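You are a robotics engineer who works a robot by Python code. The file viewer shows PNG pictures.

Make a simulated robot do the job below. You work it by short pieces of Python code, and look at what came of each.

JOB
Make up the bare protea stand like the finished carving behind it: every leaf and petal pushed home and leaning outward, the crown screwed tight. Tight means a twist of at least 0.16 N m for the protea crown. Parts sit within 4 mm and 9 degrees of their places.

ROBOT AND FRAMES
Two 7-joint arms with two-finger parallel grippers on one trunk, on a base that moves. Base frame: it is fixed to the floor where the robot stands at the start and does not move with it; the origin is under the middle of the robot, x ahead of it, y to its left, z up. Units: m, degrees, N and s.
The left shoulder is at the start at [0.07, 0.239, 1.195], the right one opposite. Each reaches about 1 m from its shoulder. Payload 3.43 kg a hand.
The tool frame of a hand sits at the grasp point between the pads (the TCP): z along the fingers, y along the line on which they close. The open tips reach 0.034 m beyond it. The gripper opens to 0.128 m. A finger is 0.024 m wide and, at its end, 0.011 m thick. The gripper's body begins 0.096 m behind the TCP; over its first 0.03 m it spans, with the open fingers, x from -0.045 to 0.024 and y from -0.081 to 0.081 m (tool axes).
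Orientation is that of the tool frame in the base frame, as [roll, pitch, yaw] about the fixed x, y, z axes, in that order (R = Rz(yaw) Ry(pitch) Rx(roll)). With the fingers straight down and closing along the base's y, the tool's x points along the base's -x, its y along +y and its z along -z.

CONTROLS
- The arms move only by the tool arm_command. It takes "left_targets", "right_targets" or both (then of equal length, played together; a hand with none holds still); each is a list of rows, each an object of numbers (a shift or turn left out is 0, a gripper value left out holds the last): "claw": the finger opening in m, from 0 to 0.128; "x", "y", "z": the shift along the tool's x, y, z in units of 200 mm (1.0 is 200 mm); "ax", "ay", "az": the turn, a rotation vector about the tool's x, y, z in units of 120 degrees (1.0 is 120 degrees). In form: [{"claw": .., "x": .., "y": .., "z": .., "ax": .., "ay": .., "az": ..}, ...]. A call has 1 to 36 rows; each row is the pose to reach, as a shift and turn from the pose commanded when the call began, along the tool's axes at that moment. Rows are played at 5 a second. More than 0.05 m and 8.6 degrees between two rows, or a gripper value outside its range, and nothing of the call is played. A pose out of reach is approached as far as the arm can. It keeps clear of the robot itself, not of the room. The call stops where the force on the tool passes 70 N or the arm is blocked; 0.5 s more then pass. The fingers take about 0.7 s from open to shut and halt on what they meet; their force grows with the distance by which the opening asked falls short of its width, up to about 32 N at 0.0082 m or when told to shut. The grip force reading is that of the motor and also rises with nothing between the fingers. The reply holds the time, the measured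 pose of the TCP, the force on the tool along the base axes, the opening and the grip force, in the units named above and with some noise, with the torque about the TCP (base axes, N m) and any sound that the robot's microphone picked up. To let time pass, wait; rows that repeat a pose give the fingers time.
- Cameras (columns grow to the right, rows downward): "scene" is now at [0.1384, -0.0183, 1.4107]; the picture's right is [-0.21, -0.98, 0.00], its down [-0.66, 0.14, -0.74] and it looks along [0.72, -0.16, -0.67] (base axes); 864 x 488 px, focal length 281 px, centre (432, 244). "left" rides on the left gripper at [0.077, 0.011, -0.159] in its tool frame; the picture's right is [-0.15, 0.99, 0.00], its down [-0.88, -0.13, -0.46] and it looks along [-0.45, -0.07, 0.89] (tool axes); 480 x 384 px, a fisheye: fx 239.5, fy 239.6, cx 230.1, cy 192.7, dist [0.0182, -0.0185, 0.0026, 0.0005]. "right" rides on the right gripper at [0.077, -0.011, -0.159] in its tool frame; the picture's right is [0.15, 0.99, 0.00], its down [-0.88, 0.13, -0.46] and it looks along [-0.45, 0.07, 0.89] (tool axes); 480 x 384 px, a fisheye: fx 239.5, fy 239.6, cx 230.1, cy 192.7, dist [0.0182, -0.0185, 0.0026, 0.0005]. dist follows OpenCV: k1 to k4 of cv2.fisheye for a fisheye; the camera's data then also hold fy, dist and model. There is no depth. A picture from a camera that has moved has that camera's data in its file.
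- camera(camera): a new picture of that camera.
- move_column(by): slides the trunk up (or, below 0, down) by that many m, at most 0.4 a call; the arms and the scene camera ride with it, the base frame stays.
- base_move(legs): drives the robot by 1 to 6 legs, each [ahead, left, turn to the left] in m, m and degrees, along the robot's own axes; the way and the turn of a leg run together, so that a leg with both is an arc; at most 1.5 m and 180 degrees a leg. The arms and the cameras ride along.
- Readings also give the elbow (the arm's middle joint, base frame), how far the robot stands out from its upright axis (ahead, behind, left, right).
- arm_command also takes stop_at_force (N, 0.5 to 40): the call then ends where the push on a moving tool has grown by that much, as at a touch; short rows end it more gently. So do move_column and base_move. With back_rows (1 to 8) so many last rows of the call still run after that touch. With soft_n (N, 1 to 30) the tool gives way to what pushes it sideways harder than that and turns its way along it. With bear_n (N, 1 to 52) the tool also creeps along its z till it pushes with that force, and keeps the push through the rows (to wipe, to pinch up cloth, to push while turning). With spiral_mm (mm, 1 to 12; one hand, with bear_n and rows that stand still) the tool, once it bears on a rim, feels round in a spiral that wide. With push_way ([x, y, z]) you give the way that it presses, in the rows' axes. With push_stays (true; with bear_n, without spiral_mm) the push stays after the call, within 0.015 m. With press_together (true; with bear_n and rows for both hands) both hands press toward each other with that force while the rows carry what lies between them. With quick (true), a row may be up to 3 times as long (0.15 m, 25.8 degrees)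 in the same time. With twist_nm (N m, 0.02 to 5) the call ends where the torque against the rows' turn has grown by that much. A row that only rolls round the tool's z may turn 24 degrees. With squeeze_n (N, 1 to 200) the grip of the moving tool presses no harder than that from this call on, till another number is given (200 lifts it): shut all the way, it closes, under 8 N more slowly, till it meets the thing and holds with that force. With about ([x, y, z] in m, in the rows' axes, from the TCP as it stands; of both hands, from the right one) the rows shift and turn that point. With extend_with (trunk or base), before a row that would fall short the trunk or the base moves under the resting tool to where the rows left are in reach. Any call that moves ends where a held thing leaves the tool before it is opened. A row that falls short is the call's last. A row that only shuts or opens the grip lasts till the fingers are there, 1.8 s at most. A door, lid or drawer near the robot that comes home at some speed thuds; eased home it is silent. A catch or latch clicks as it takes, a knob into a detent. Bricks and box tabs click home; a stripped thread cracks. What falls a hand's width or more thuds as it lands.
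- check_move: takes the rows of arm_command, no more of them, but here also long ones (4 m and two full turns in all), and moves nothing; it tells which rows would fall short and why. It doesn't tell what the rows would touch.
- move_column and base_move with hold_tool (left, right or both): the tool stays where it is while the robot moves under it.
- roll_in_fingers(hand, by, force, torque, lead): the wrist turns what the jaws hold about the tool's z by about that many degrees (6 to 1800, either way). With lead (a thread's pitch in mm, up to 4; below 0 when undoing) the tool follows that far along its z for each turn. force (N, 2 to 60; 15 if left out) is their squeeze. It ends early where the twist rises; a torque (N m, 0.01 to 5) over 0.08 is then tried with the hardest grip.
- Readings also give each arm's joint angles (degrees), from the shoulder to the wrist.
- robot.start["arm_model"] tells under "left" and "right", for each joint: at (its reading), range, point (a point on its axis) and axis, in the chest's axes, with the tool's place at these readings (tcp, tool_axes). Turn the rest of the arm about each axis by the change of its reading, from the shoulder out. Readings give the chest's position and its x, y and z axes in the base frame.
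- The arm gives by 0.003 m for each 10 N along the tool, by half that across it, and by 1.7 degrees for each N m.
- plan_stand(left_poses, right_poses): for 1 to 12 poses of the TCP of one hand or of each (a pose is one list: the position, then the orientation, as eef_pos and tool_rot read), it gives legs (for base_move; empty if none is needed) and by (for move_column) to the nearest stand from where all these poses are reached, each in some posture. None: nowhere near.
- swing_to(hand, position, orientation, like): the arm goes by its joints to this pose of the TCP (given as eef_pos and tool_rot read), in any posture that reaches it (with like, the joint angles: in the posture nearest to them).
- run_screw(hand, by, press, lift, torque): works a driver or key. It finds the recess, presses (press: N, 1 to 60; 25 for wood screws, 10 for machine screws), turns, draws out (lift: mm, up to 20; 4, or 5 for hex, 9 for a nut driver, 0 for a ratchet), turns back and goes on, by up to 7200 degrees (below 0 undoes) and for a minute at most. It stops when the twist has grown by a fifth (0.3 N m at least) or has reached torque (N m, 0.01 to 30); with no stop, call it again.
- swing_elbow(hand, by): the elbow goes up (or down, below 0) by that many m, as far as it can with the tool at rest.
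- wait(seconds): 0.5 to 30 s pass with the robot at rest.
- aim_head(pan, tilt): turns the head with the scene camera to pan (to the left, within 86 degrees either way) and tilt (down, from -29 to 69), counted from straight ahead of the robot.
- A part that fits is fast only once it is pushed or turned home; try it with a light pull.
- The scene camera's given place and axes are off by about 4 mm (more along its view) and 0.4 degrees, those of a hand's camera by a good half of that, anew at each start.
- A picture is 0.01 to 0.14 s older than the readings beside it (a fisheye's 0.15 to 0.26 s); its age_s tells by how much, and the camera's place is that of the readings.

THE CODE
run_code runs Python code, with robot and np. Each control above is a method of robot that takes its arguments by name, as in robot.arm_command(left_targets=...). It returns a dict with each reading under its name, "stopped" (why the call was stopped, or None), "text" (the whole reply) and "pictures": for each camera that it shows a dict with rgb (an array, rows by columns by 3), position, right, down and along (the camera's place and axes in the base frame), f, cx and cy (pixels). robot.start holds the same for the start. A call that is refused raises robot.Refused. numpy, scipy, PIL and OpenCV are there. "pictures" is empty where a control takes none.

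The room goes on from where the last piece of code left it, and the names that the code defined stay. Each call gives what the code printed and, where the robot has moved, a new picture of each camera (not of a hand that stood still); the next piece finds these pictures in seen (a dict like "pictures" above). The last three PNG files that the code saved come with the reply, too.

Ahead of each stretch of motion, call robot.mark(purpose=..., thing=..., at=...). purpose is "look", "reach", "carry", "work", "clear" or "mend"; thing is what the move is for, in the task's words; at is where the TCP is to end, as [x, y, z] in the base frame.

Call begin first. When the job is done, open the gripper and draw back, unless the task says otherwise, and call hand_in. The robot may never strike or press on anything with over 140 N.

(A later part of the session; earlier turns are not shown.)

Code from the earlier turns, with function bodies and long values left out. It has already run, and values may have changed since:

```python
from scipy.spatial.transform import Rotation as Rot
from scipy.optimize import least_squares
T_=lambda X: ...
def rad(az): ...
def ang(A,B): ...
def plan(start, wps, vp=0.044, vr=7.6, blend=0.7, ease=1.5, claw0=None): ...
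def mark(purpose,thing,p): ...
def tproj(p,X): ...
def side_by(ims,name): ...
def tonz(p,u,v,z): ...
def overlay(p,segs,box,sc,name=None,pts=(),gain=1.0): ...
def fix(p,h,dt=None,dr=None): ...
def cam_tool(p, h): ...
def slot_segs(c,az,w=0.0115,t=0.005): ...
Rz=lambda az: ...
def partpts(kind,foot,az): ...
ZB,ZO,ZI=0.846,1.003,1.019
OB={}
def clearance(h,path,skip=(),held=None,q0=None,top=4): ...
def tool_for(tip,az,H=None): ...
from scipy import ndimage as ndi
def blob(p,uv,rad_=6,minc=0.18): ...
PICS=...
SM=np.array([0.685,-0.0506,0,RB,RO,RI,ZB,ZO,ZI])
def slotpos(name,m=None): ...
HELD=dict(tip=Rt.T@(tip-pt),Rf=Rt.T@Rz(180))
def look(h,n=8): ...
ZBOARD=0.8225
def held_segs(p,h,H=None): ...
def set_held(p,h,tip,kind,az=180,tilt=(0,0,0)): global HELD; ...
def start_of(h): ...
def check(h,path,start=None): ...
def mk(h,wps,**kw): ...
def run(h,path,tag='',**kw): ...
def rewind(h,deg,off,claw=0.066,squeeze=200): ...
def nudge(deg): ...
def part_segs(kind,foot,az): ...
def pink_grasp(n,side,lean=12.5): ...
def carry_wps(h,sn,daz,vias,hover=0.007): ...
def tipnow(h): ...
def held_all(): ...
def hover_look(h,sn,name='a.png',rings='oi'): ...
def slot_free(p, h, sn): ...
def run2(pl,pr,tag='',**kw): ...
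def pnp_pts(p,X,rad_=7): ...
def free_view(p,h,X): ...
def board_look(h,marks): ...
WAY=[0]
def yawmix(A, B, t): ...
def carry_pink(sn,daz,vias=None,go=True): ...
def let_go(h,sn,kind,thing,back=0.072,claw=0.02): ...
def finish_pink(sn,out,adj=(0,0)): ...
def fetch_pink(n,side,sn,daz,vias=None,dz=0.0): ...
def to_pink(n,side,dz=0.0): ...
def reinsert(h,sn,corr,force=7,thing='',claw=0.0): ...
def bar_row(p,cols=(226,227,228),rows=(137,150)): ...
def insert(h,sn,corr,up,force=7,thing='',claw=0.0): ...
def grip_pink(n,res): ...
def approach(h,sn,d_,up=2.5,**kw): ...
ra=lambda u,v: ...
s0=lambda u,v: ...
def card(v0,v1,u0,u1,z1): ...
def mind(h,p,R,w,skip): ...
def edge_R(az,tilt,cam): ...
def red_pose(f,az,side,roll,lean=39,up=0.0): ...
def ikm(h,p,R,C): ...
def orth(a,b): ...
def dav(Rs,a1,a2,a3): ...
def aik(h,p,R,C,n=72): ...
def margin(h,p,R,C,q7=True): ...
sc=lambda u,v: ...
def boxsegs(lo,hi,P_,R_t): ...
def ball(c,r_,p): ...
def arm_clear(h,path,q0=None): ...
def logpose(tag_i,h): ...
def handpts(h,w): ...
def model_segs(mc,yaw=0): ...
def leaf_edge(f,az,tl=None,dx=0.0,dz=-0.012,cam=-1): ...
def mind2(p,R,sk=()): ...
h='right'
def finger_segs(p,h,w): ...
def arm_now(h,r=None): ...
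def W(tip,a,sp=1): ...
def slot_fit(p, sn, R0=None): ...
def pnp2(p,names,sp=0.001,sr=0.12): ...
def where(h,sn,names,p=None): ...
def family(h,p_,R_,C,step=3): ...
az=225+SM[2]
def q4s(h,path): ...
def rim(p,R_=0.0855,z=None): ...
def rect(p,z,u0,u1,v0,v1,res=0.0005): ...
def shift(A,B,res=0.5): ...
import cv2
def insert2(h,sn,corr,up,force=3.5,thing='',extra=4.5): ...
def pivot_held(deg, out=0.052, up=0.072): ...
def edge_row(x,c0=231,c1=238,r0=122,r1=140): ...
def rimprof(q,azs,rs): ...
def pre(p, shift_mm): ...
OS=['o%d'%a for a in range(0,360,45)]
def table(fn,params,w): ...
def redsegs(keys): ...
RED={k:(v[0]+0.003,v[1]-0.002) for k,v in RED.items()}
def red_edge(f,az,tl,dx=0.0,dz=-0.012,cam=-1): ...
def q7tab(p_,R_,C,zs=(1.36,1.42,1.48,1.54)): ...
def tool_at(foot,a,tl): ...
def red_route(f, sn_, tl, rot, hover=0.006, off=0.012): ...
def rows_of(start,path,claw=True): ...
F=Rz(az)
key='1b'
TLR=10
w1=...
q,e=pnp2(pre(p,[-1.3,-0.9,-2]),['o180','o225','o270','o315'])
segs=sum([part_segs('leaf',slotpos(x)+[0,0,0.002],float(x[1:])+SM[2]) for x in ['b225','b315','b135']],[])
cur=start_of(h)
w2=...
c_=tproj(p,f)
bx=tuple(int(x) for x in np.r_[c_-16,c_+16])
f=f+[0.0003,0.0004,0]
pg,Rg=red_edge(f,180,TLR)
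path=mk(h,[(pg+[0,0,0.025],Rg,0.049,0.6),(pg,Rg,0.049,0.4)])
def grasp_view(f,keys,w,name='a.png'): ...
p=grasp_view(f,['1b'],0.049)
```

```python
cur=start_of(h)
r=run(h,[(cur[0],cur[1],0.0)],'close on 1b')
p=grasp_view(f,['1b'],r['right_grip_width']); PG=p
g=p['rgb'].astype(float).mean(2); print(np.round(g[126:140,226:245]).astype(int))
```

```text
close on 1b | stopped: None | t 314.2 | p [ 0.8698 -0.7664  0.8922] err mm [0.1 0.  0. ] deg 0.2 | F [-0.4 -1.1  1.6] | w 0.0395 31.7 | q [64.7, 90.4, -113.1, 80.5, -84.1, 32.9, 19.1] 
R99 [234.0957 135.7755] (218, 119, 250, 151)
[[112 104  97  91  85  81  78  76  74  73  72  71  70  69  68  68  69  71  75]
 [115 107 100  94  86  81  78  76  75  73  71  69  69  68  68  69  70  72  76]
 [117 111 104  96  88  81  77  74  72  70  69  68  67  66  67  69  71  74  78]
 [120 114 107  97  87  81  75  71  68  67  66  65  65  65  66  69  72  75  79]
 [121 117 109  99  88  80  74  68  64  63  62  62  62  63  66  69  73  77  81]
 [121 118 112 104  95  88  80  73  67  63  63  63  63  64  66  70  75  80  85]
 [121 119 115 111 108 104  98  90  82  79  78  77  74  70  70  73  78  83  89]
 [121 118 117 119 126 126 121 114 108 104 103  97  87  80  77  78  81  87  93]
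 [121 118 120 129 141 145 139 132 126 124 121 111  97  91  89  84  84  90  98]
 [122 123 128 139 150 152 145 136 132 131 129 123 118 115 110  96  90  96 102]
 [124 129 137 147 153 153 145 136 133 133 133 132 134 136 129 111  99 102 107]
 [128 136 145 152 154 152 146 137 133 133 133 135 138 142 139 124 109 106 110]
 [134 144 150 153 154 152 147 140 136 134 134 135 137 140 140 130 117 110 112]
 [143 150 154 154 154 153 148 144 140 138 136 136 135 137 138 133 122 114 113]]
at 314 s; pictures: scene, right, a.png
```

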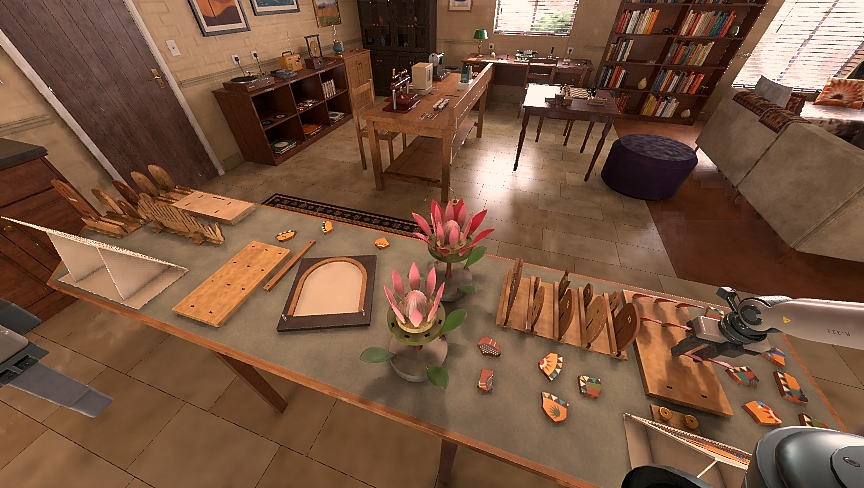

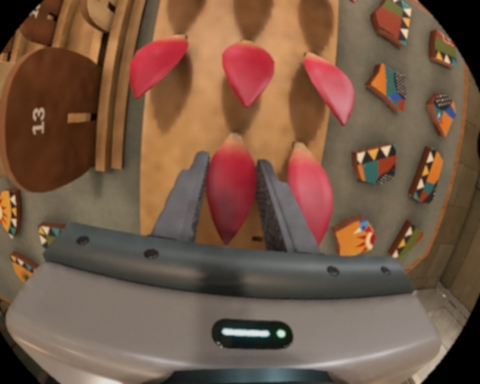

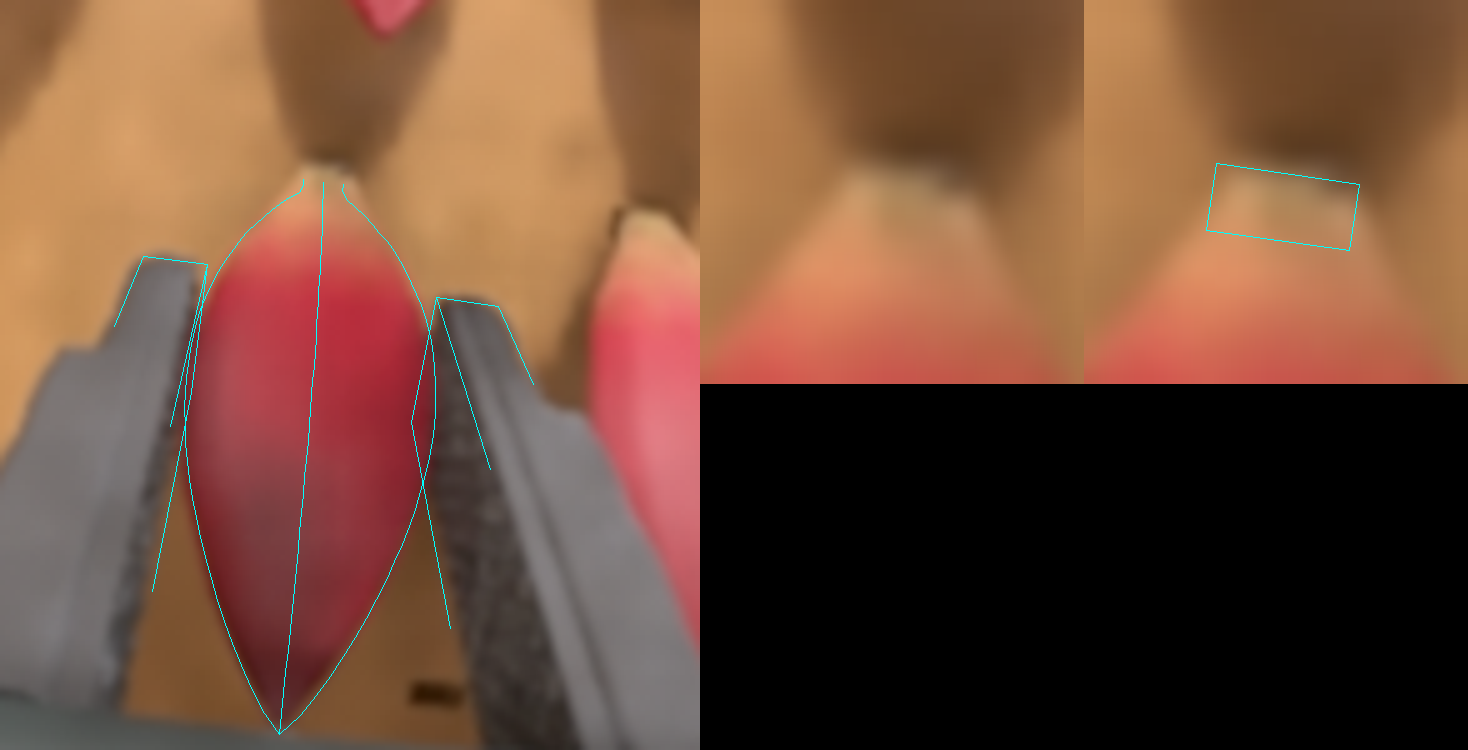

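```python
set_held(p,h,f+[0.001,-0.0004,-0.017],'red'); OB.pop('r'+key,None)
def red_carry(sn,rot,vias,off=0.012,hover=0.007,ztop=1.145,offtop=0.022):
    s0=slotpos(sn); a=180+rot+SM[2]; t0=tipnow(h); A_=lambda t:180+(a-180)*t
    top=s0+rad(a)*offtop; top[2]=ztop
    w=[W(t0+[0,0,0.028],180,0.45),W(t0+[0,0,0.06],180,0.8)]+[W(v[0] if np.linalg.norm(v[0])>0.5 else t0+np.array(v[0]),A_(v[1])) for v in vias]+[W(top,a,0.9),W(s0+rad(a)*(off+0.003)+[0,0,0.045],a,0.75),W(s0+rad(a)*off+[0,0,hover],a,0.4)]
    return mk(h,w)
def report(path,w=0.04):
    pc=[(a,b,w if c==0 else c) for a,b,c in path]; t_=check(h,path) if len(path)<=36 else check(h,path[1::2])
    print(len(path),t_[:200]); print(clearance(h,pc[2:],held=held_all() if path[-1][2]==0 else None,top=7)); print(arm_clear(h,pc[2:])); print(q4s(h,path)); return 'every row' in t_
sn='o135'; az=135+SM[2]; slot=slotpos(sn)
path=red_carry(sn,-45,[([-0.005,0.025,0.14],0.02),([0.845,-0.58,1.06],0.25),([0.79,-0.36,1.135],0.55),([0.70,-0.11,1.155],0.9)])
ok=report(path)
```

```text
in hand [ 0.0175 -0.      0.0915]
32 every row is in reach
stand-held 8@30 | i112.5-held 20@26 | i157.5-held 21@26 | r2b-held 28@2 | r1c-finger 28@1 | i112.5-finger 31@27 | i157.5-finger 31@27
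('forearm - 9000@9 ikerr 0.000 elbow [ 0.72 -0.21  1.47]', array([ 102.6738,    2.0839, -115.907 ,  100.8499,  -82.8521,   72.895 ,  169.9589]))
[79, 81, 85, 89, 94, 101, 107, 113, 118, 122, 126, 129, 131, 132, 132, 132, 131, 129, 127, 124, 120, 116, 112, 108, 105, 102, 101, 102, 102, 101, 101, 101]
at 314 s; pictures: scene
```

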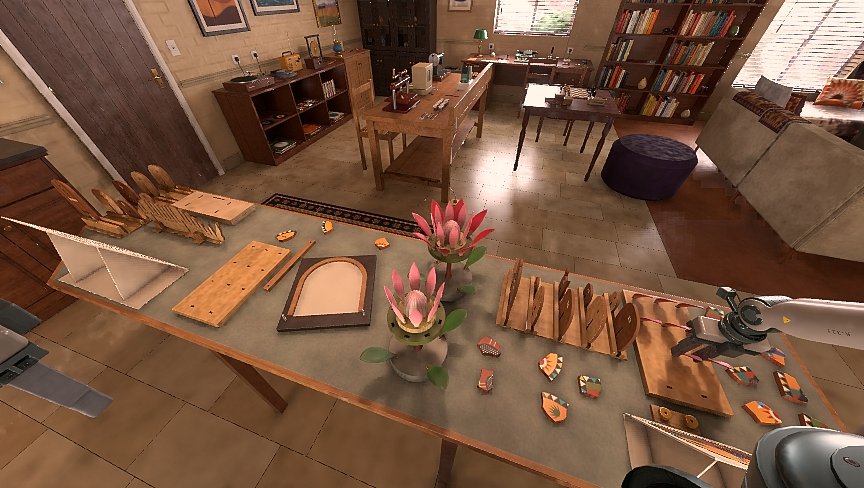

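```python
def ring_view(q,sn,name='a.png'):
    a=float(sn[1:])+SM[2]; c_=tproj(q,slotpos(sn)); bx=(int(c_[0]-16),int(c_[1]-12),int(c_[0]+16),int(c_[1]+24))
    sg=sum([slot_segs(slotpos(x),float(x[1:])+SM[2],0.012,0.0056) for x in OS if x not in OB],[])+[[np.r_[SM[:2],ZO]+rad(t)*0.078 for t in np.arange(a-100,a+101,4)]]
    side_by([overlay(q,sg,(140,10,340,200),3.5,gain=1.1),overlay(q,[],bx,13,gain=1.3),overlay(q,held_segs(q,h)[:2]+slot_segs(slotpos(sn),a,0.012,0.0056),bx,13,gain=1.3)],name); return bx
mark('carry','red petal',tool_for(slot+[0,0,0.004],az)[0])
r=run(h,path,'carry 1b'); print(arm_now(h))
nm,p=look(h); print(ring_view(p,sn))
```

```text
carry 1b | stopped: None | t 321.9 | p [0.6087 0.0234 1.0934] err mm [ 0.2 -1.7 -1.1] deg 0.3 | F [-0.3  0.4 -0.6] | w 0.0395 32.2 | q [90.0, 6.8, -101.2, 102.5, -94.1, 89.0, 172.0] 
([(168, 'i157.5'), (172, 'i112.5')], array([ 0.74, -0.24,  1.39]))
(217, 112, 249, 148)
at 322 s; pictures: scene, right, a.png
```

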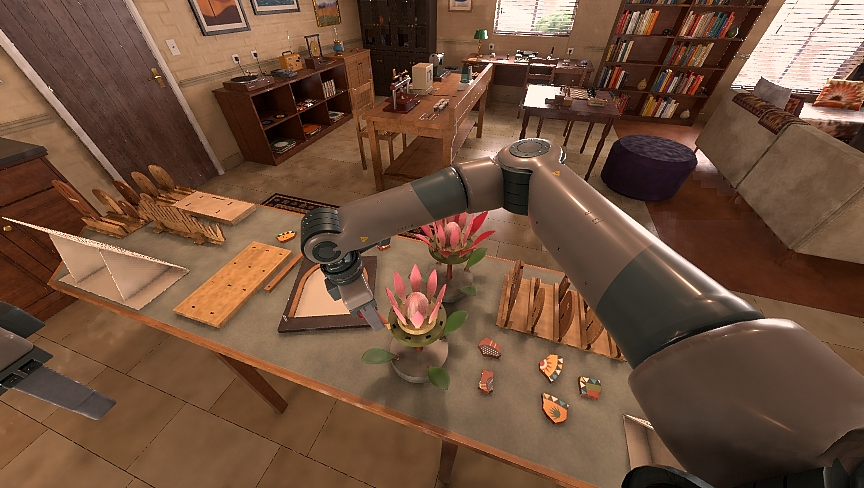

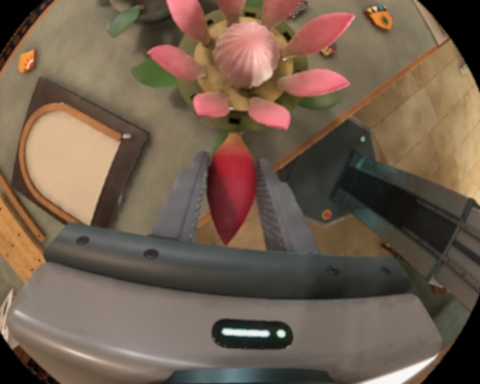

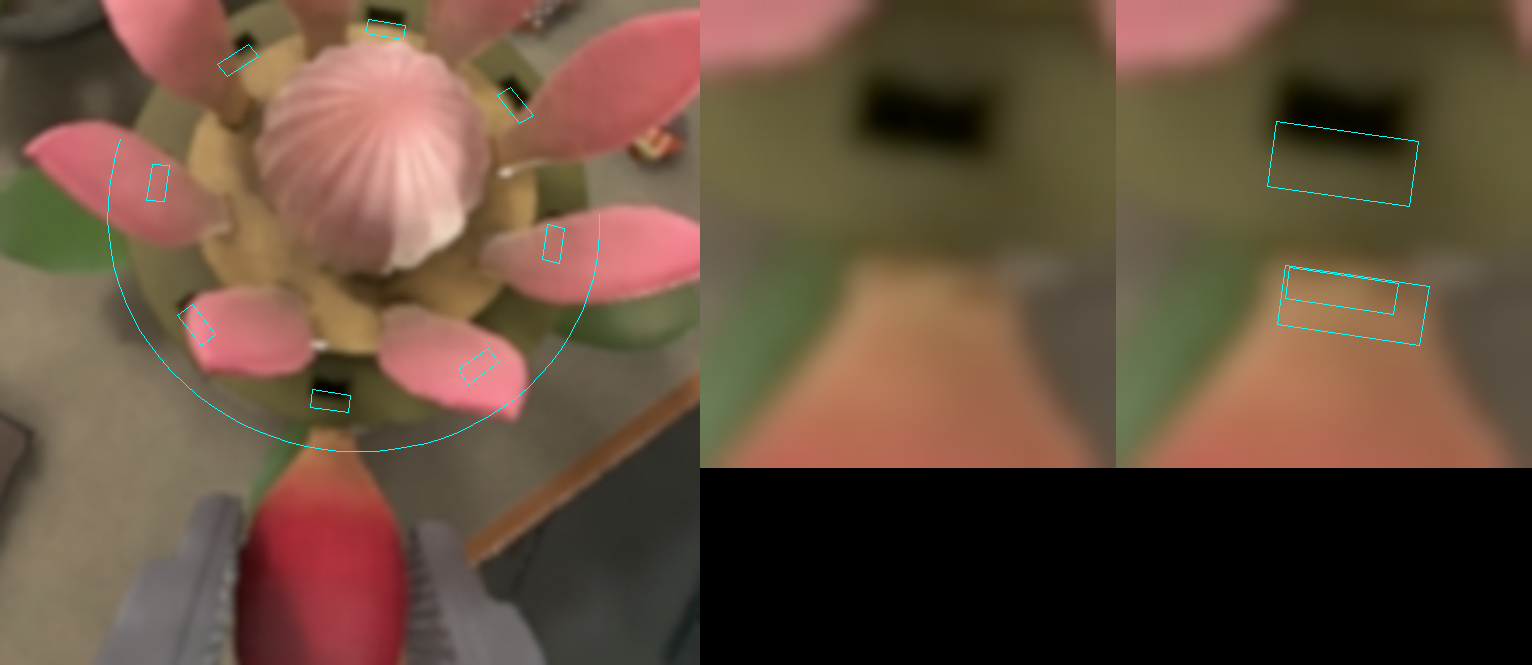

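```python
def own_fix(p,sn,guess=None):
    # shift the camera's place sideways so that the slot lands on its dark patch
    c=slotpos(sn); b=blob(p,tproj(p,c) if guess is None else guess,9,minc=0.25); q=pre(p,(c-tonz(p,*b,c[2]))*1000)
    b2=slot_fit(q,sn); q=pre(q,(c-tonz(q,*b2,c[2]))*1000); return q
def offs(q,sn):
    pt,Rt=cam_tool(q,h); F=Rz(float(sn[1:])+SM[2]); d_=F.T@(pt+Rt@HELD['tip']-slotpos(sn))*1000
    print('tip-slot (out,tan,up)',np.round(d_,1),'| tilt',np.round(np.degrees(Rot.from_matrix(F.T@Rt@HELD['Rf']).as_rotvec()),1)); return d_
def ringpts():
    g=np.mgrid[-0.08:0.08:0.001,-0.08:0.08:0.001].reshape(2,-1).T; r_=np.hypot(*g.T)
    a=np.c_[g[(r_>0.0555)&(r_<0.0765)]+SM[:2],np.full(((r_>0.0555)&(r_<0.0765)).sum(),ZO)]; b=np.c_[g[(r_>0.033)&(r_<0.054)]+SM[:2],np.full(((r_>0.033)&(r_<0.054)).sum(),ZI)]
    return np.vstack([a,b])
RP=ringpts()
def samp(I,Q): return ndi.map_coordinates(I,[Q[:,1],Q[:,0]],order=1,mode='nearest')
def okmask(q):
    g=cv2.GaussianBlur(q['rgb'].astype(np.float32),(0,0),0.8)+1; pink=((g[...,0]-g[...,1])/g[...,0]>0.30)|((g[...,2]>0.9*g[...,1])&(g[...,0]>1.15*g[...,1]))
    M=ndi.binary_dilation(pink,iterations=3).astype(np.uint8); pt,Rt=cam_tool(q,h)
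    for X in (OB['crown'],held_all()@Rt.T+pt): cv2.fillConvexPoly(M,cv2.convexHull(np.round(tproj(q,X)).astype(np.int32)),1)
    return ~ndi.binary_dilation(M>0,iterations=2)
def bandpass(q,m):
    L=np.log(q['rgb'].astype(np.float32)@np.float32([0.4,0.45,0.15])+12); w=m.astype(np.float32)+1e-4
    return cv2.GaussianBlur(L,(0,0),0.7)-cv2.GaussianBlur(L*w,(0,0),4)/cv2.GaussianBlur(w,(0,0),4)
def register(q1,p2,free_z=True):
    m1,m2=okmask(q1),okmask(p2); I1,I2=bandpass(q1,m1),bandpass(p2,m2); Q1=tproj(q1,RP)
    ok=(samp(m1.astype(float),Q1)>0.9)&(samp(m2.astype(float),tproj(p2,RP))>0.9)&(Q1[:,1]>3)&(tproj(p2,RP)[:,1]>3); X=RP[ok]; a=samp(I1,Q1[ok])
    f=lambda x:samp(I2,tproj(p2,X-np.r_[x[:2],x[2] if free_z else 0]*1e-3))-a
    best=min(((np.sum(np.log1p((f(np.array([i,j,0.]))/0.06)**2)),i,j) for i in np.arange(-3,3.1,1) for j in np.arange(-3,3.1,1)))
    s_=least_squares(lambda x:np.r_[f(x),x[2]*0.1],np.array([best[1],best[2],0.]),loss='cauchy',f_scale=0.06,diff_step=None,x_scale=1.0,method='trf')
    print('register: n',ok.sum(),'shift mm',np.round(s_.x,2),'rms %.3f of %.3f'%(f(s_.x).std(),a.std()))
    return pre(p2,s_.x*[1,1,free_z])
def corr_of(q,p): return (T_(q['position'])-T_(p['position']))*1000
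q1=own_fix(p,sn); p1=p; print(np.round(corr_of(q1,p1),1)); d_=offs(q1,sn); ring_view(q1,sn,'b.png')
def slide(sn,d_,want=(0,0,3.5),vp=0.013):
    a=float(sn[1:])+SM[2]; cur=start_of(h); mv=Rz(a)@(np.array(want)-d_)*1e-3
    mark('carry','red petal',cur[0]+mv); return run(h,plan(cur,[(cur[0]+mv,cur[1],0.0)],claw0=0.0,vp=vp),'over '+sn)
r=slide(sn,d_)
nm,p=look(h); q=register(q1,pre(p,corr_of(q1,p1))); d_=offs(q,sn); ring_view(q,sn)
```

```text
[-3.1  2.4  0. ]
tip-slot (out,tan,up) [14.2  1.6  6.3] | tilt [-0.   0.2 -0.3]
over o135 | stopped: None | t 323.0 | p [0.6184 0.0157 1.0917] err mm [-1.5  1.3  1.1] deg 0.2 | F [-0.6 -0.3 -0.5] | w 0.0395 31.8 | q [89.8, 8.4, -101.5, 103.1, -94.5, 88.8, 170.9] 
register: n 2226 shift mm [ 1.18 -1.76 -0.18] rms 0.064 of 0.148
tip-slot (out,tan,up) [-0.3  0.2  3.9] | tilt [-0.   0.2 -0.2]
at 323 s; pictures: scene, right, b.png, a.png
```

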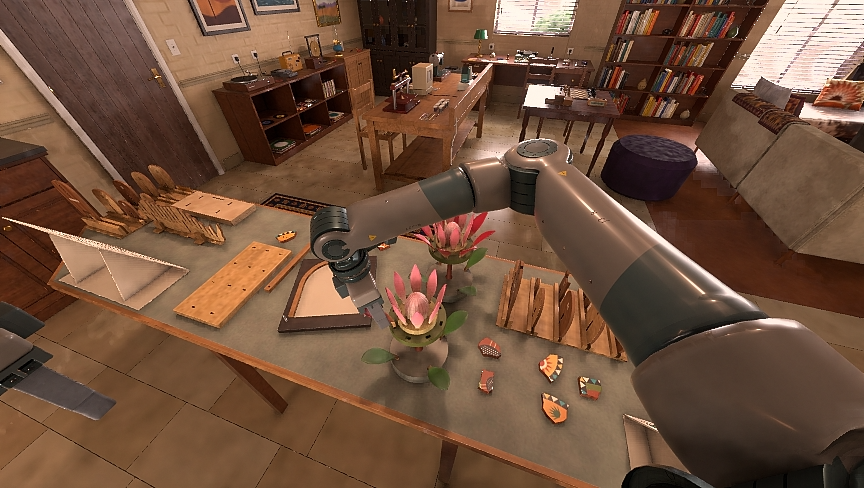

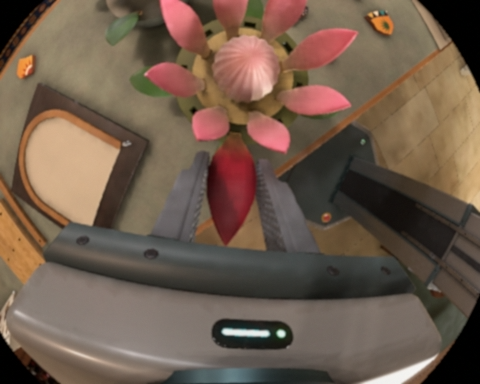

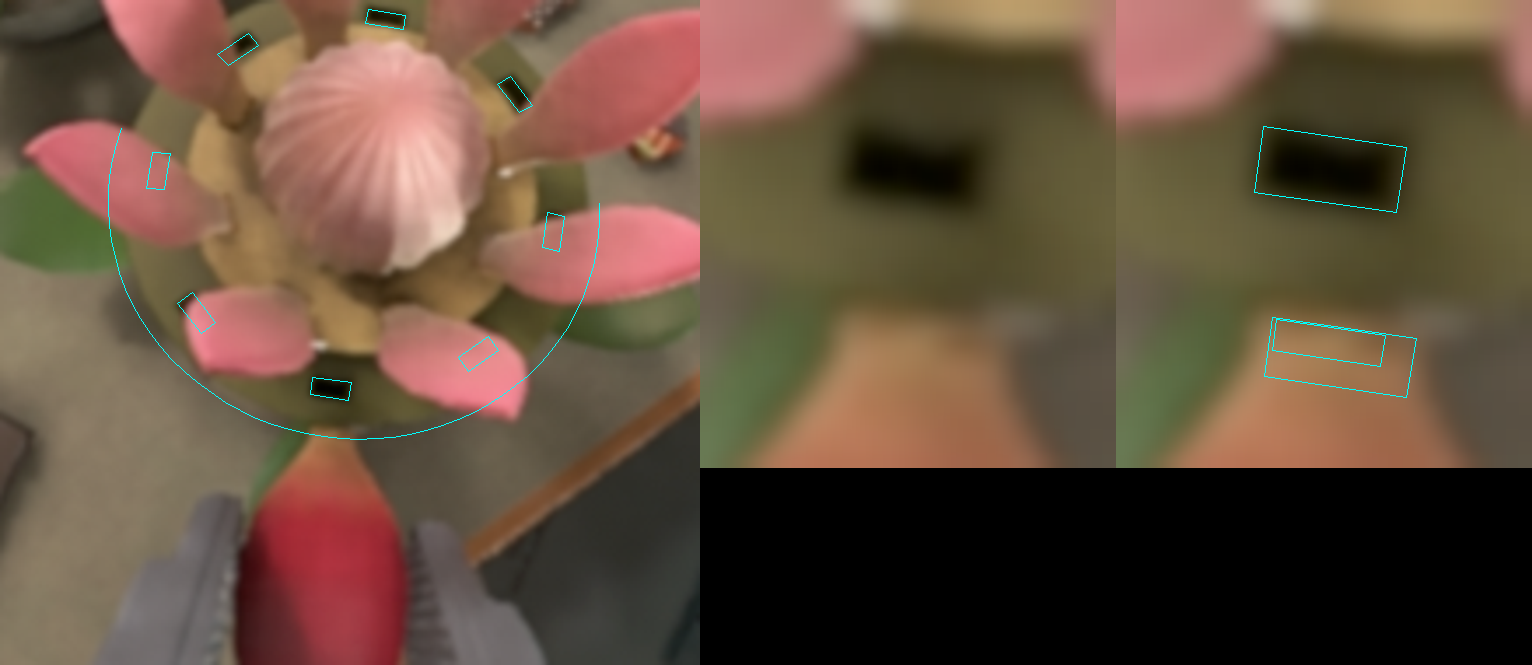

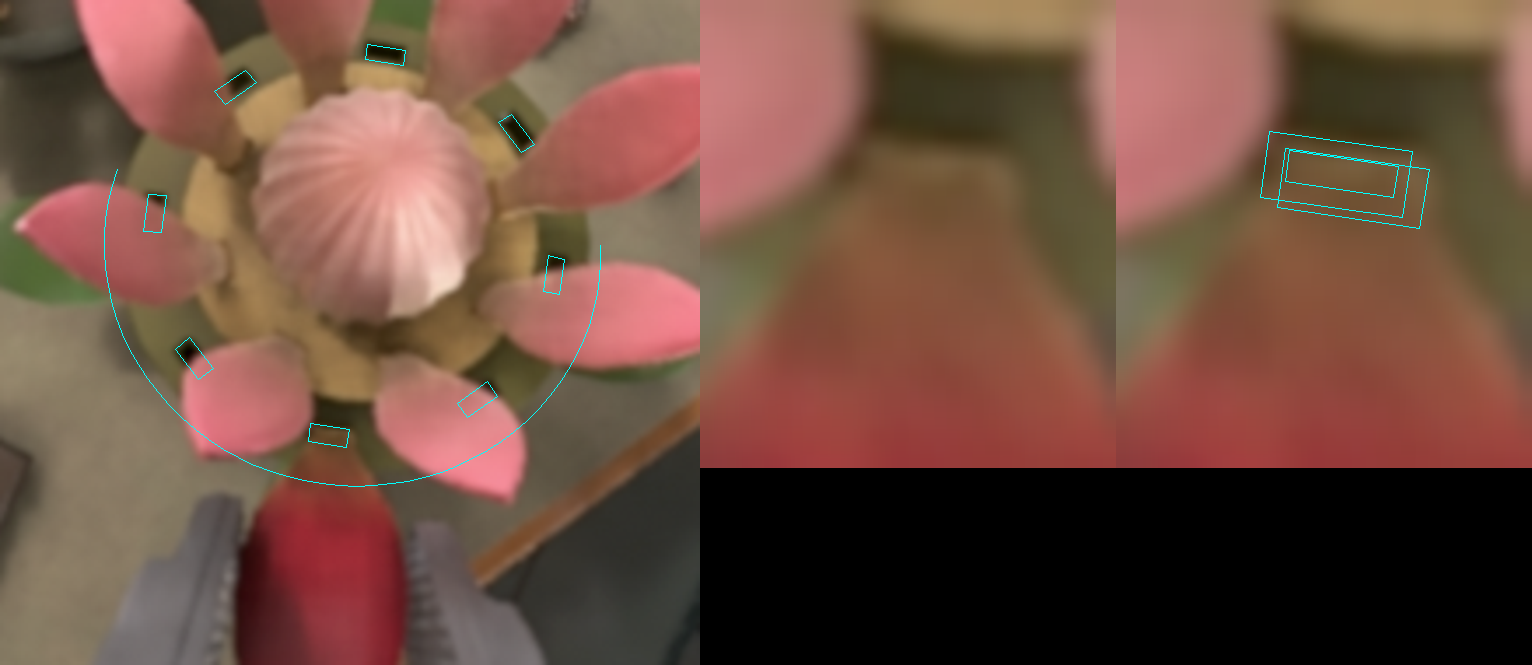

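```python
q2,p2=q,p
d_=insert2(h,sn,(0.3,-0.2),3.9,force=4,thing='red petal')
nm,p=look(h); q=register(q2,pre(p,corr_of(q2,p2))); d_=offs(q,sn); ring_view(q,sn)
```

```text
insert o135 stopped in row 12 (right hand) of 12 | t 326.1 | tip-slot (out,tan,up) [ -2.4  -1.6 -18.1] | went down 22.4 of 20.9 | F [-0.1  1.1  1. ] | w 0.0395
register: n 2980 shift mm [-0.92  0.83  0.19] rms 0.044 of 0.168
tip-slot (out,tan,up) [  0.   -0.3 -17.9] | tilt [ 0.   0.2 -0.4]
at 326 s; pictures: scene, right, a.png
```

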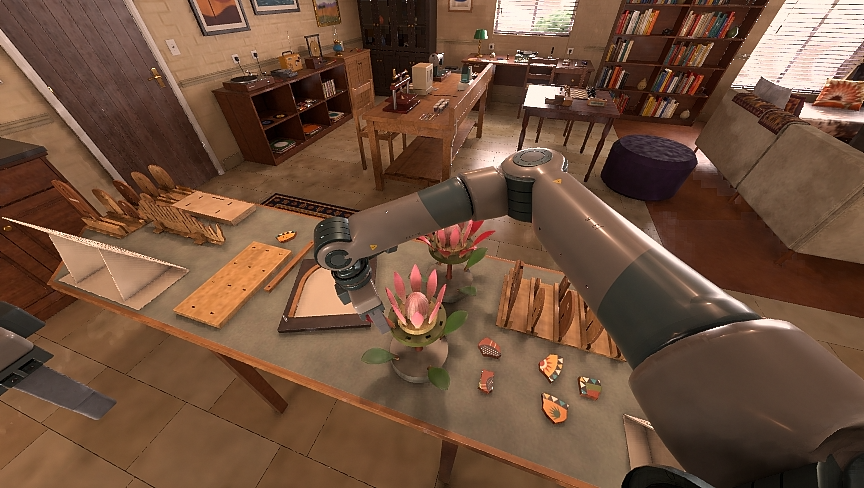

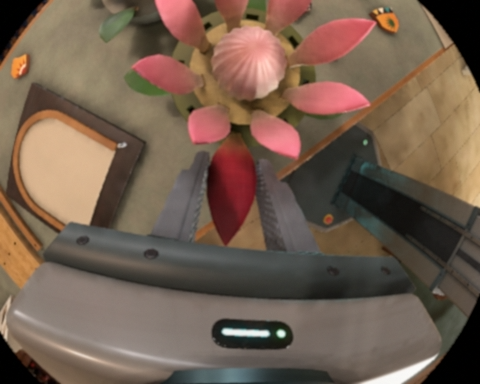

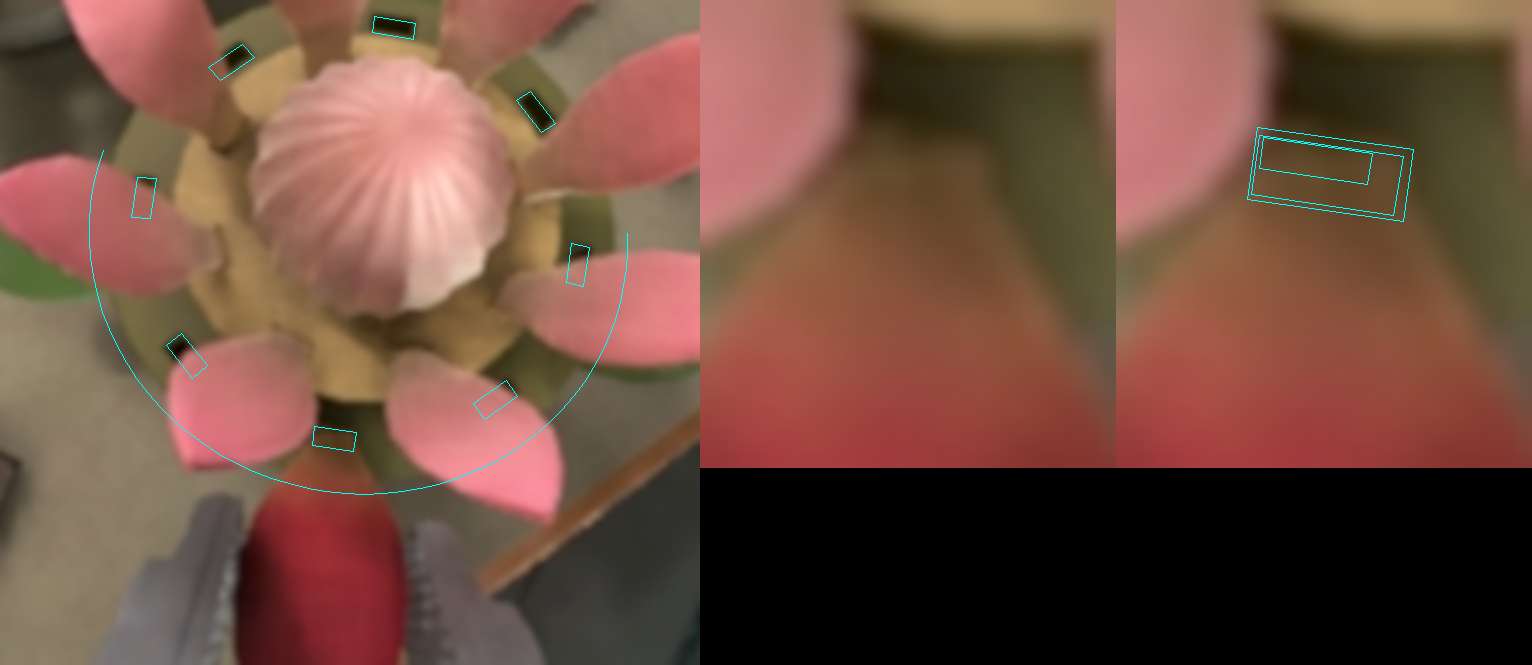

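```python
def red_release(sn,rise=0.105,claw=0.051,out=0.008,name='b.png'):
    a=float(sn[1:])+SM[2]; OB[sn]=partpts('red',slotpos(sn)+[0,0,0.002],a); cur=start_of(h); cq=corr_of(q,p)
    end=cur[0]+rad(a)*out+[0,0,rise]; path=[(cur[0],cur[1],claw)]*1+plan(cur,[(cur[0]+[0,0,0.04]+rad(a)*0.002,cur[1],claw,0.6),(end,cur[1],claw,0.9)],claw0=claw)
    path=[path[0]]+path; t_=check(h,path); print(t_[:150],'|',clearance(h,[(x+cq*1e-3,R_,c) for x,R_,c in path],top=3)); assert 'every row' in t_
    mark('clear','red petal',end); r=run(h,path,'release '+sn); nm,pp=look(h); qq=register(q,pre(pp,cq),False)
    overlay(qq,sum([part_segs('red',slotpos(x)+[0,0,0.002],float(x[1:])+SM[2]) for x in OS if x in OB],[]),(130,20,340,230),3.5,name,gain=1.1)
def red_reach(key,tl,vias,way,hov=0.06,go=True):
    global f,pg,Rg,TLR
    TLR=tl; f=np.r_[RED[key],ZBOARD]; pg,Rg=red_edge(f,180,tl); cur=start_of(h); WAY[0]=way
    w=[(np.array(v[0]),yawmix(cur[1],Rg,v[1]),0.049) for v in vias]+[(pg+[-0.005,0.012,hov+0.065],Rg,0.049),(pg+[0,0,hov],Rg,0.049,0.7)]
    path=mk(h,w); ok=report(path)
    if go and ok and len(path)<=36:
        mark('reach','red petal',pg); run(h,path,'to '+key); print(arm_now(h)); return grasp_view(f,[key],0.049)
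red_release(sn)
key='1c'
p=red_reach(key,10,[([0.69,-0.12,1.215],0.15),([0.775,-0.36,1.19],0.45),([0.83,-0.62,1.12],0.8)],0)
```

```text
every row is in reach | o135-finger 4@1 | i157.5-finger 22@5 | i112.5-finger 23@5
release o135 | stopped: None | t 328.3 | p [0.6138 0.0193 1.176 ] err mm [-0.5 -2.8  1.7] deg 0.2 | F [ 0.8 -0.6  0.9] | w 0.0505 0.1 | q [96.0, 8.2, -95.5, 103.6, -87.0, 94.0, 170.8] 
register: n 1794 shift mm [-0.02  0.31  0.  ] rms 0.095 of 0.154
25 every row is in reach
r1c-finger 22@23 | i202.5-finger 44@1 | r2c-finger 47@23 | i247.5-finger 49@1 | r2b-finger 50@23 | i292.5-finger 55@3 | table-finger 106@23
('forearm - 9000@9 ikerr 0.000 elbow [ 0.57 -0.81  1.4 ]', array([  58.2596,   95.2203, -102.835 ,   74.4941,  -72.3002,   38.6928,    2.3625]))
[104, 109, 113, 117, 120, 124, 127, 129, 130, 131, 130, 130, 129, 126, 123, 119, 115, 110, 104, 98, 91, 84, 79, 76, 74]
to 1c | stopped: None | t 334.7 | p [ 0.8679 -0.832   0.951 ] err mm [-2.   1.  -1.3] deg 0.2 | F [-0.1  0.2  0.4] | w 0.0496 0.1 | q [91.1, 97.8, -129.0, 76.1, -80.8, 43.1, 5.6] 
([(202, 'cardR'), (218, 'r1c')], array([ 0.55, -0.82,  1.38]))
R104 [233.3478 132.244 ] (217, 116, 249, 148)
at 335 s; pictures: scene, right, b.png, a.png
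```

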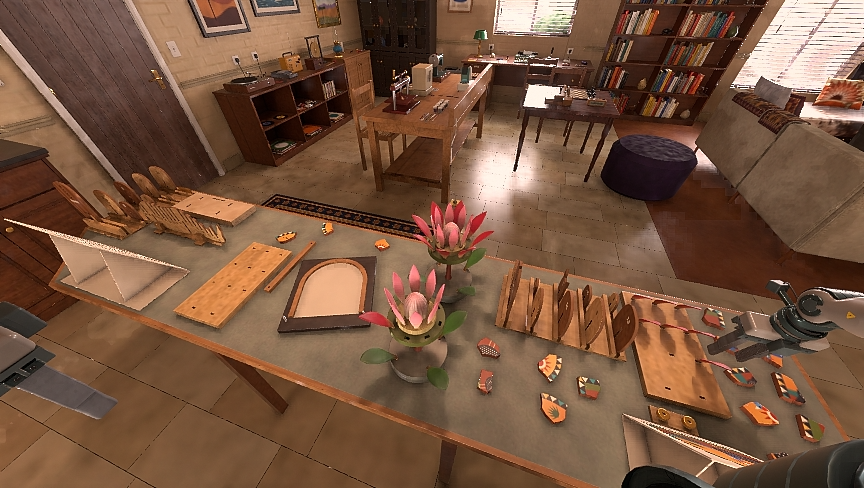

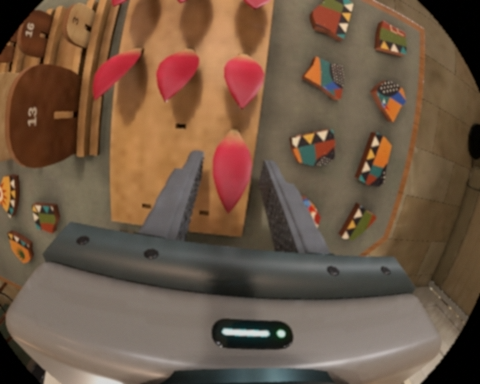

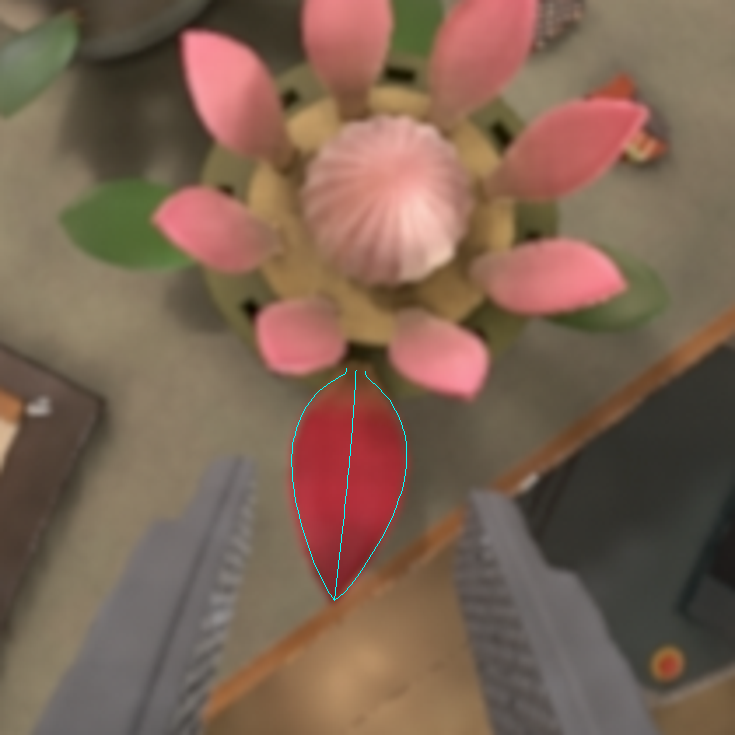

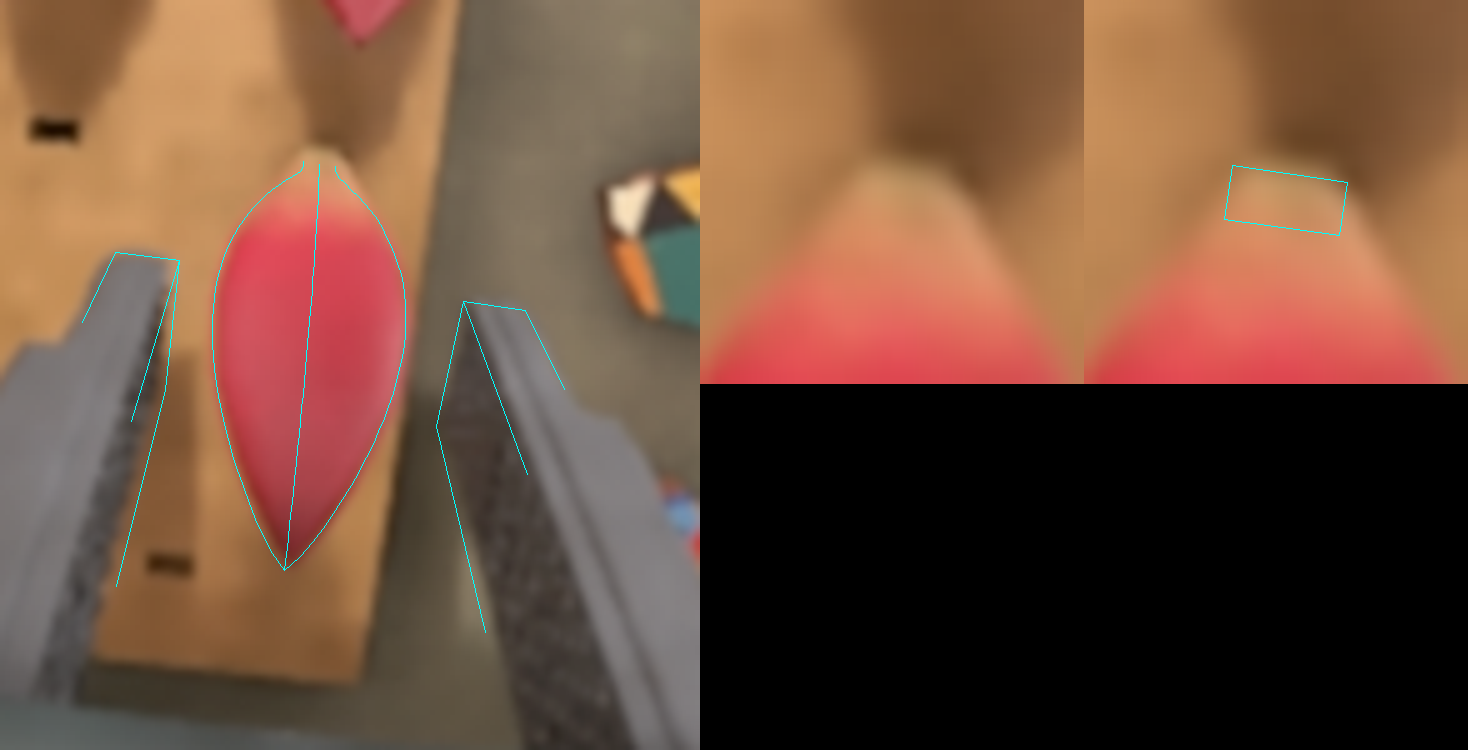

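```python
def red_grip(key,df):
    global f,pg,Rg,PG
    f=f+np.r_[df,0]*1e-3; pg,Rg=red_edge(f,180,TLR)
    path=mk(h,[(pg+[0,0,0.025],Rg,0.049,0.6),(pg,Rg,0.049,0.4)]); mark('reach','red petal',pg); run(h,path,'down on '+key)
    nm,p=look(h,4); lat=lateral(p,f); print('lateral offset mm',lat)
    if abs(lat)>2.2: return grasp_view(f,[key],0.049)
    cur=start_of(h); r=run(h,[(cur[0],cur[1],0.0)],'close on '+key); PG=grasp_view(f,[key],r['right_grip_width']); print('foot',foot_fit(PG,f)); return PG
def lateral(p,f):
    # middle of the red blade across its widest part, against the tool's middle plane (mm, + = left)
    pt,Rt=cam_tool(p,h); o=[]
    for r_,z_ in [(0.022,0.047),(0.028,0.055),(0.034,0.063)]:
        vs=np.arange(-0.0245,0.0245,0.0002); X=f+np.c_[np.full(len(vs),-r_),vs,np.full(len(vs),z_)]; Q=tproj(p,X); g=p['rgb'].astype(float)+1
        red=samp((g[...,0]-g[...,1])/g[...,0],Q)>0.42; lab,n=ndi.label(red); m=lab==lab[len(vs)//2]; o.append(X[m][[0,-1]].mean(0))
    return round(-float((Rt.T@(np.mean(o,0)-pt))[1])*1000,1)
def foot_fit(p,f):
    # inner edge of the pale foot against its shadow, and the foot's middle, in the board's plane (mm from f)
    us=np.arange(-0.002,0.008,0.0001); L=p['rgb'].astype(float).mean(2)
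    pr=np.mean([samp(L,tproj(p,f+np.c_[us,np.full(len(us),v_),np.full(len(us),0.002)])) for v_ in (-0.003,-0.0015,0,0.0015,0.003)],0)
    d_=np.diff(ndi.gaussian_filter1d(pr,4)); ue=us[np.argmin(d_)]
    vs=np.arange(-0.02,0.02,0.0002); g=p['rgb'].astype(float)+1; o=[]
    for r_,z_ in [(0.012,0.030),(0.015,0.035)]:
        X=f+np.c_[np.full(len(vs),-r_),vs,np.full(len(vs),z_)]; red=samp((g[...,0]-g[...,1])/g[...,0],tproj(p,X))>0.40; lab,n=ndi.label(red); o.append(vs[lab==lab[len(vs)//2]][[0,-1]].mean())
    return np.round([(ue-0.0023)*1000,np.mean(o)*1000],1)
print('1b check',foot_fit(fix(*PICS['R99'][:2]),np.r_[RED['1b'],ZBOARD]+[0.0003,0.0004,0]),lateral(fix(*PICS['R98'][:2]),np.r_[RED['1b'],ZBOARD]+[0.0003,0.0004,0]))
print('1c hover',foot_fit(p,f))
p=red_grip(key,(1.3,-0.5))
```

```text
1b check [ 1.  -0.1] -1.1
1c hover [ 1.3 -0.4]
down on 1c | stopped: None | t 336.2 | p [ 0.8736 -0.8322  0.8924] err mm [2.4 1.3 0.1] deg 0.2 | F [0.  0.2 0.2] | w 0.0496 0.0 | q [84.7, 89.1, -138.9, 68.8, -62.3, 30.5, -3.5] 
lateral offset mm -1.4
close on 1c | stopped: None | t 336.8 | p [ 0.8736 -0.8321  0.8925] err mm [-0.   0.1  0.1] deg 0.1 | F [ 0.5 -0.5  0. ] | w 0.0395 31.9 | q [84.8, 89.1, -138.8, 68.9, -62.8, 30.7, -3.1] 
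R106 [235.4407 138.6933] (219, 122, 251, 154)
foot [1.1 1.4]
at 337 s; pictures: scene, right, a.png
```

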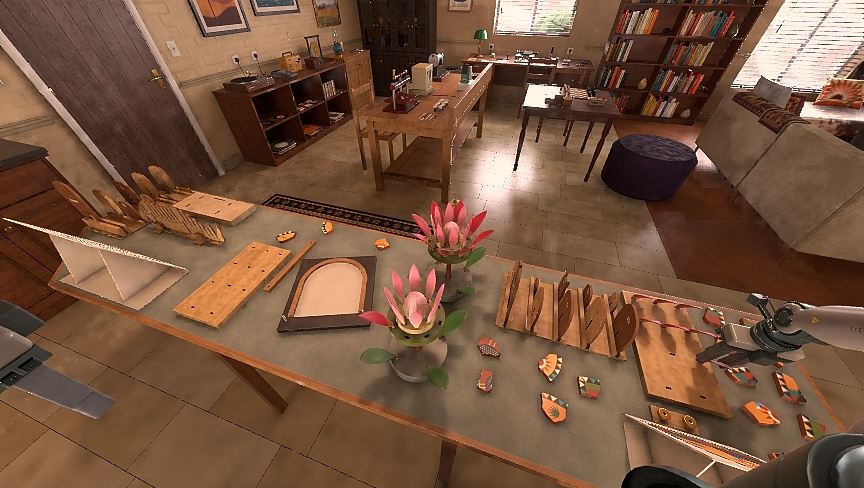

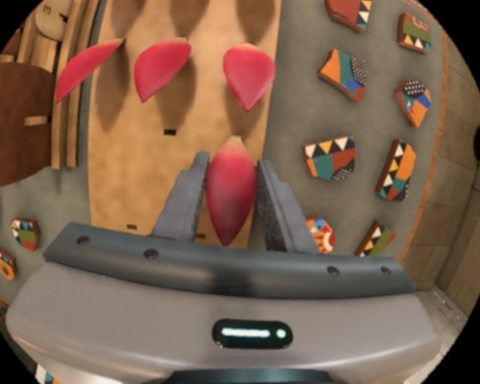

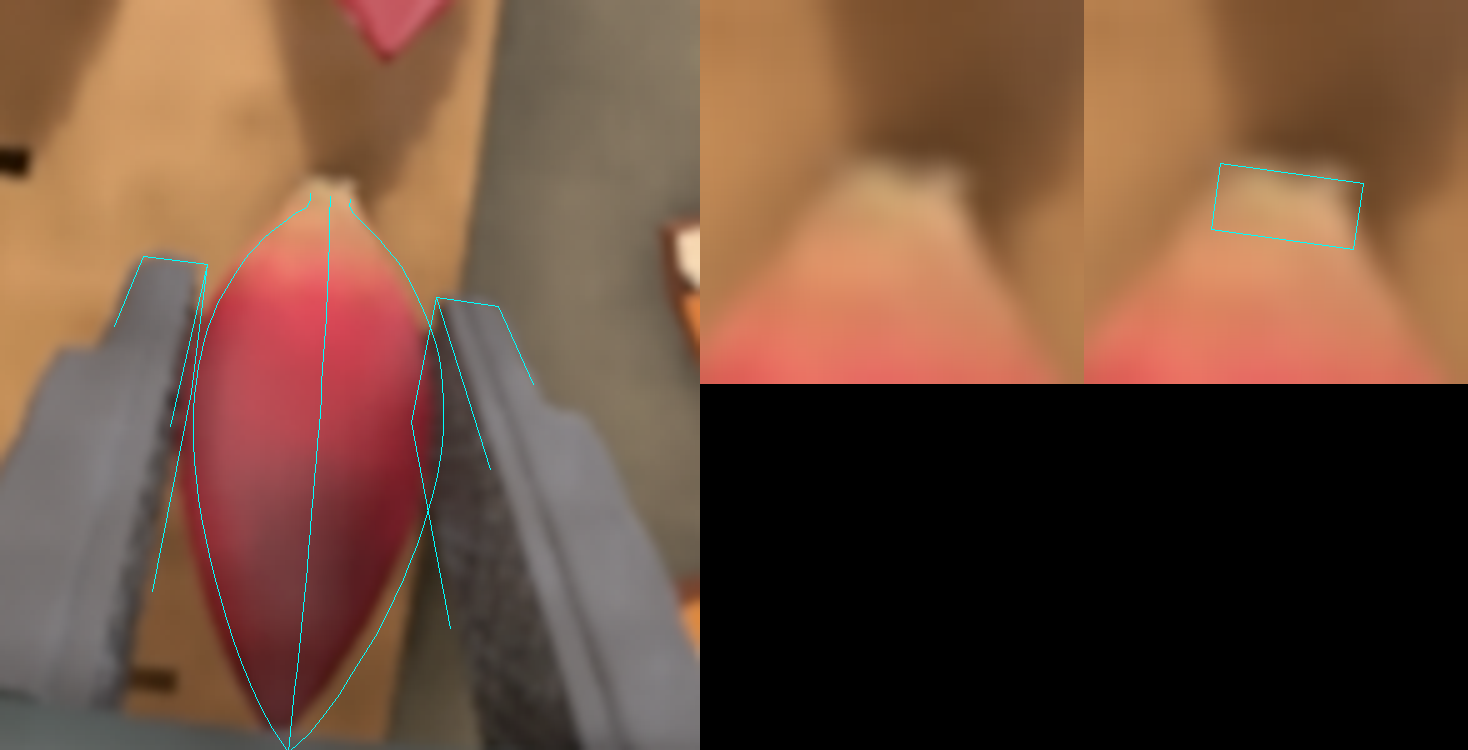

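```python
set_held(p,h,f+[0.0011,-0.0002,-0.017],'red',tilt=(1.2,0,0)); OB.pop('r'+key,None)
def red_carry2(sn,rot,vias,off=0.012,hover=0.007,ztop=1.145,offtop=0.022,ftop=1.0):
    s0=slotpos(sn); a=180+rot+SM[2]; t0=tipnow(h); A_=lambda t:180+(a-180)*t; cur=start_of(h)
    top=s0+rad(a)*offtop; top[2]=ztop
    w=[(cur[0]+[0,0,0.028],cur[1],0.0,0.45),(cur[0]+[0,0,0.055],cur[1],0.0,0.8)]+[W(v[0] if np.linalg.norm(v[0])>0.5 else t0+np.array(v[0]),A_(v[1])) for v in vias]+[W(top,A_(ftop),1.0)]
    w2=[W(s0+rad(a)*(off+0.003)+[0,0,0.045],a,0.75),W(s0+rad(a)*off+[0,0,hover],a,0.4)]
    return w,w2
sn='o90'; az=90+SM[2]; slot=slotpos(sn)
w,w2=red_carry2(sn,270,[([-0.005,0.02,0.14],0.06),([0.84,-0.66,1.06],0.27),([0.79,-0.46,1.135],0.5),([0.745,-0.22,1.16],0.73)],ztop=1.155,ftop=0.97)
pa=mk(h,w,vr=8.4); pb=plan(pa[-1][:2],w2,claw0=0.0); print(len(pa),len(pb),max(ang(a[1],b[1]) for a,b in zip(pa,pa[1:])))
ok=report(pa+pb)
```

```text
in hand [0.015  0.0015 0.0908]
35 7 8.355884996706772
42 every row is in reach
stand-held 8@40 | i67.5-held 20@36 | i112.5-held 21@36 | o135-finger 23@40 | r2c-held 26@2 | i67.5-finger 28@37 | i112.5-finger 29@37
('forearm - 9000@9 ikerr 0.000 elbow [ 0.74 -0.23  1.4 ]', array([  91.0635,    5.4485, -103.377 ,   81.5403,  -85.1329,   87.1176, -163.8204]))
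[68, 70, 74, 77, 80, 83, 86, 89, 92, 95, 97, 100, 102, 104, 106, 108, 109, 110, 111, 112, 113, 113, 112, 111, 109, 107, 105, 103, 100, 97, 94, 90, 85, 80, 78, 79, 80, 82, 82, 82, 82, 82]
at 337 s; pictures: scene
```

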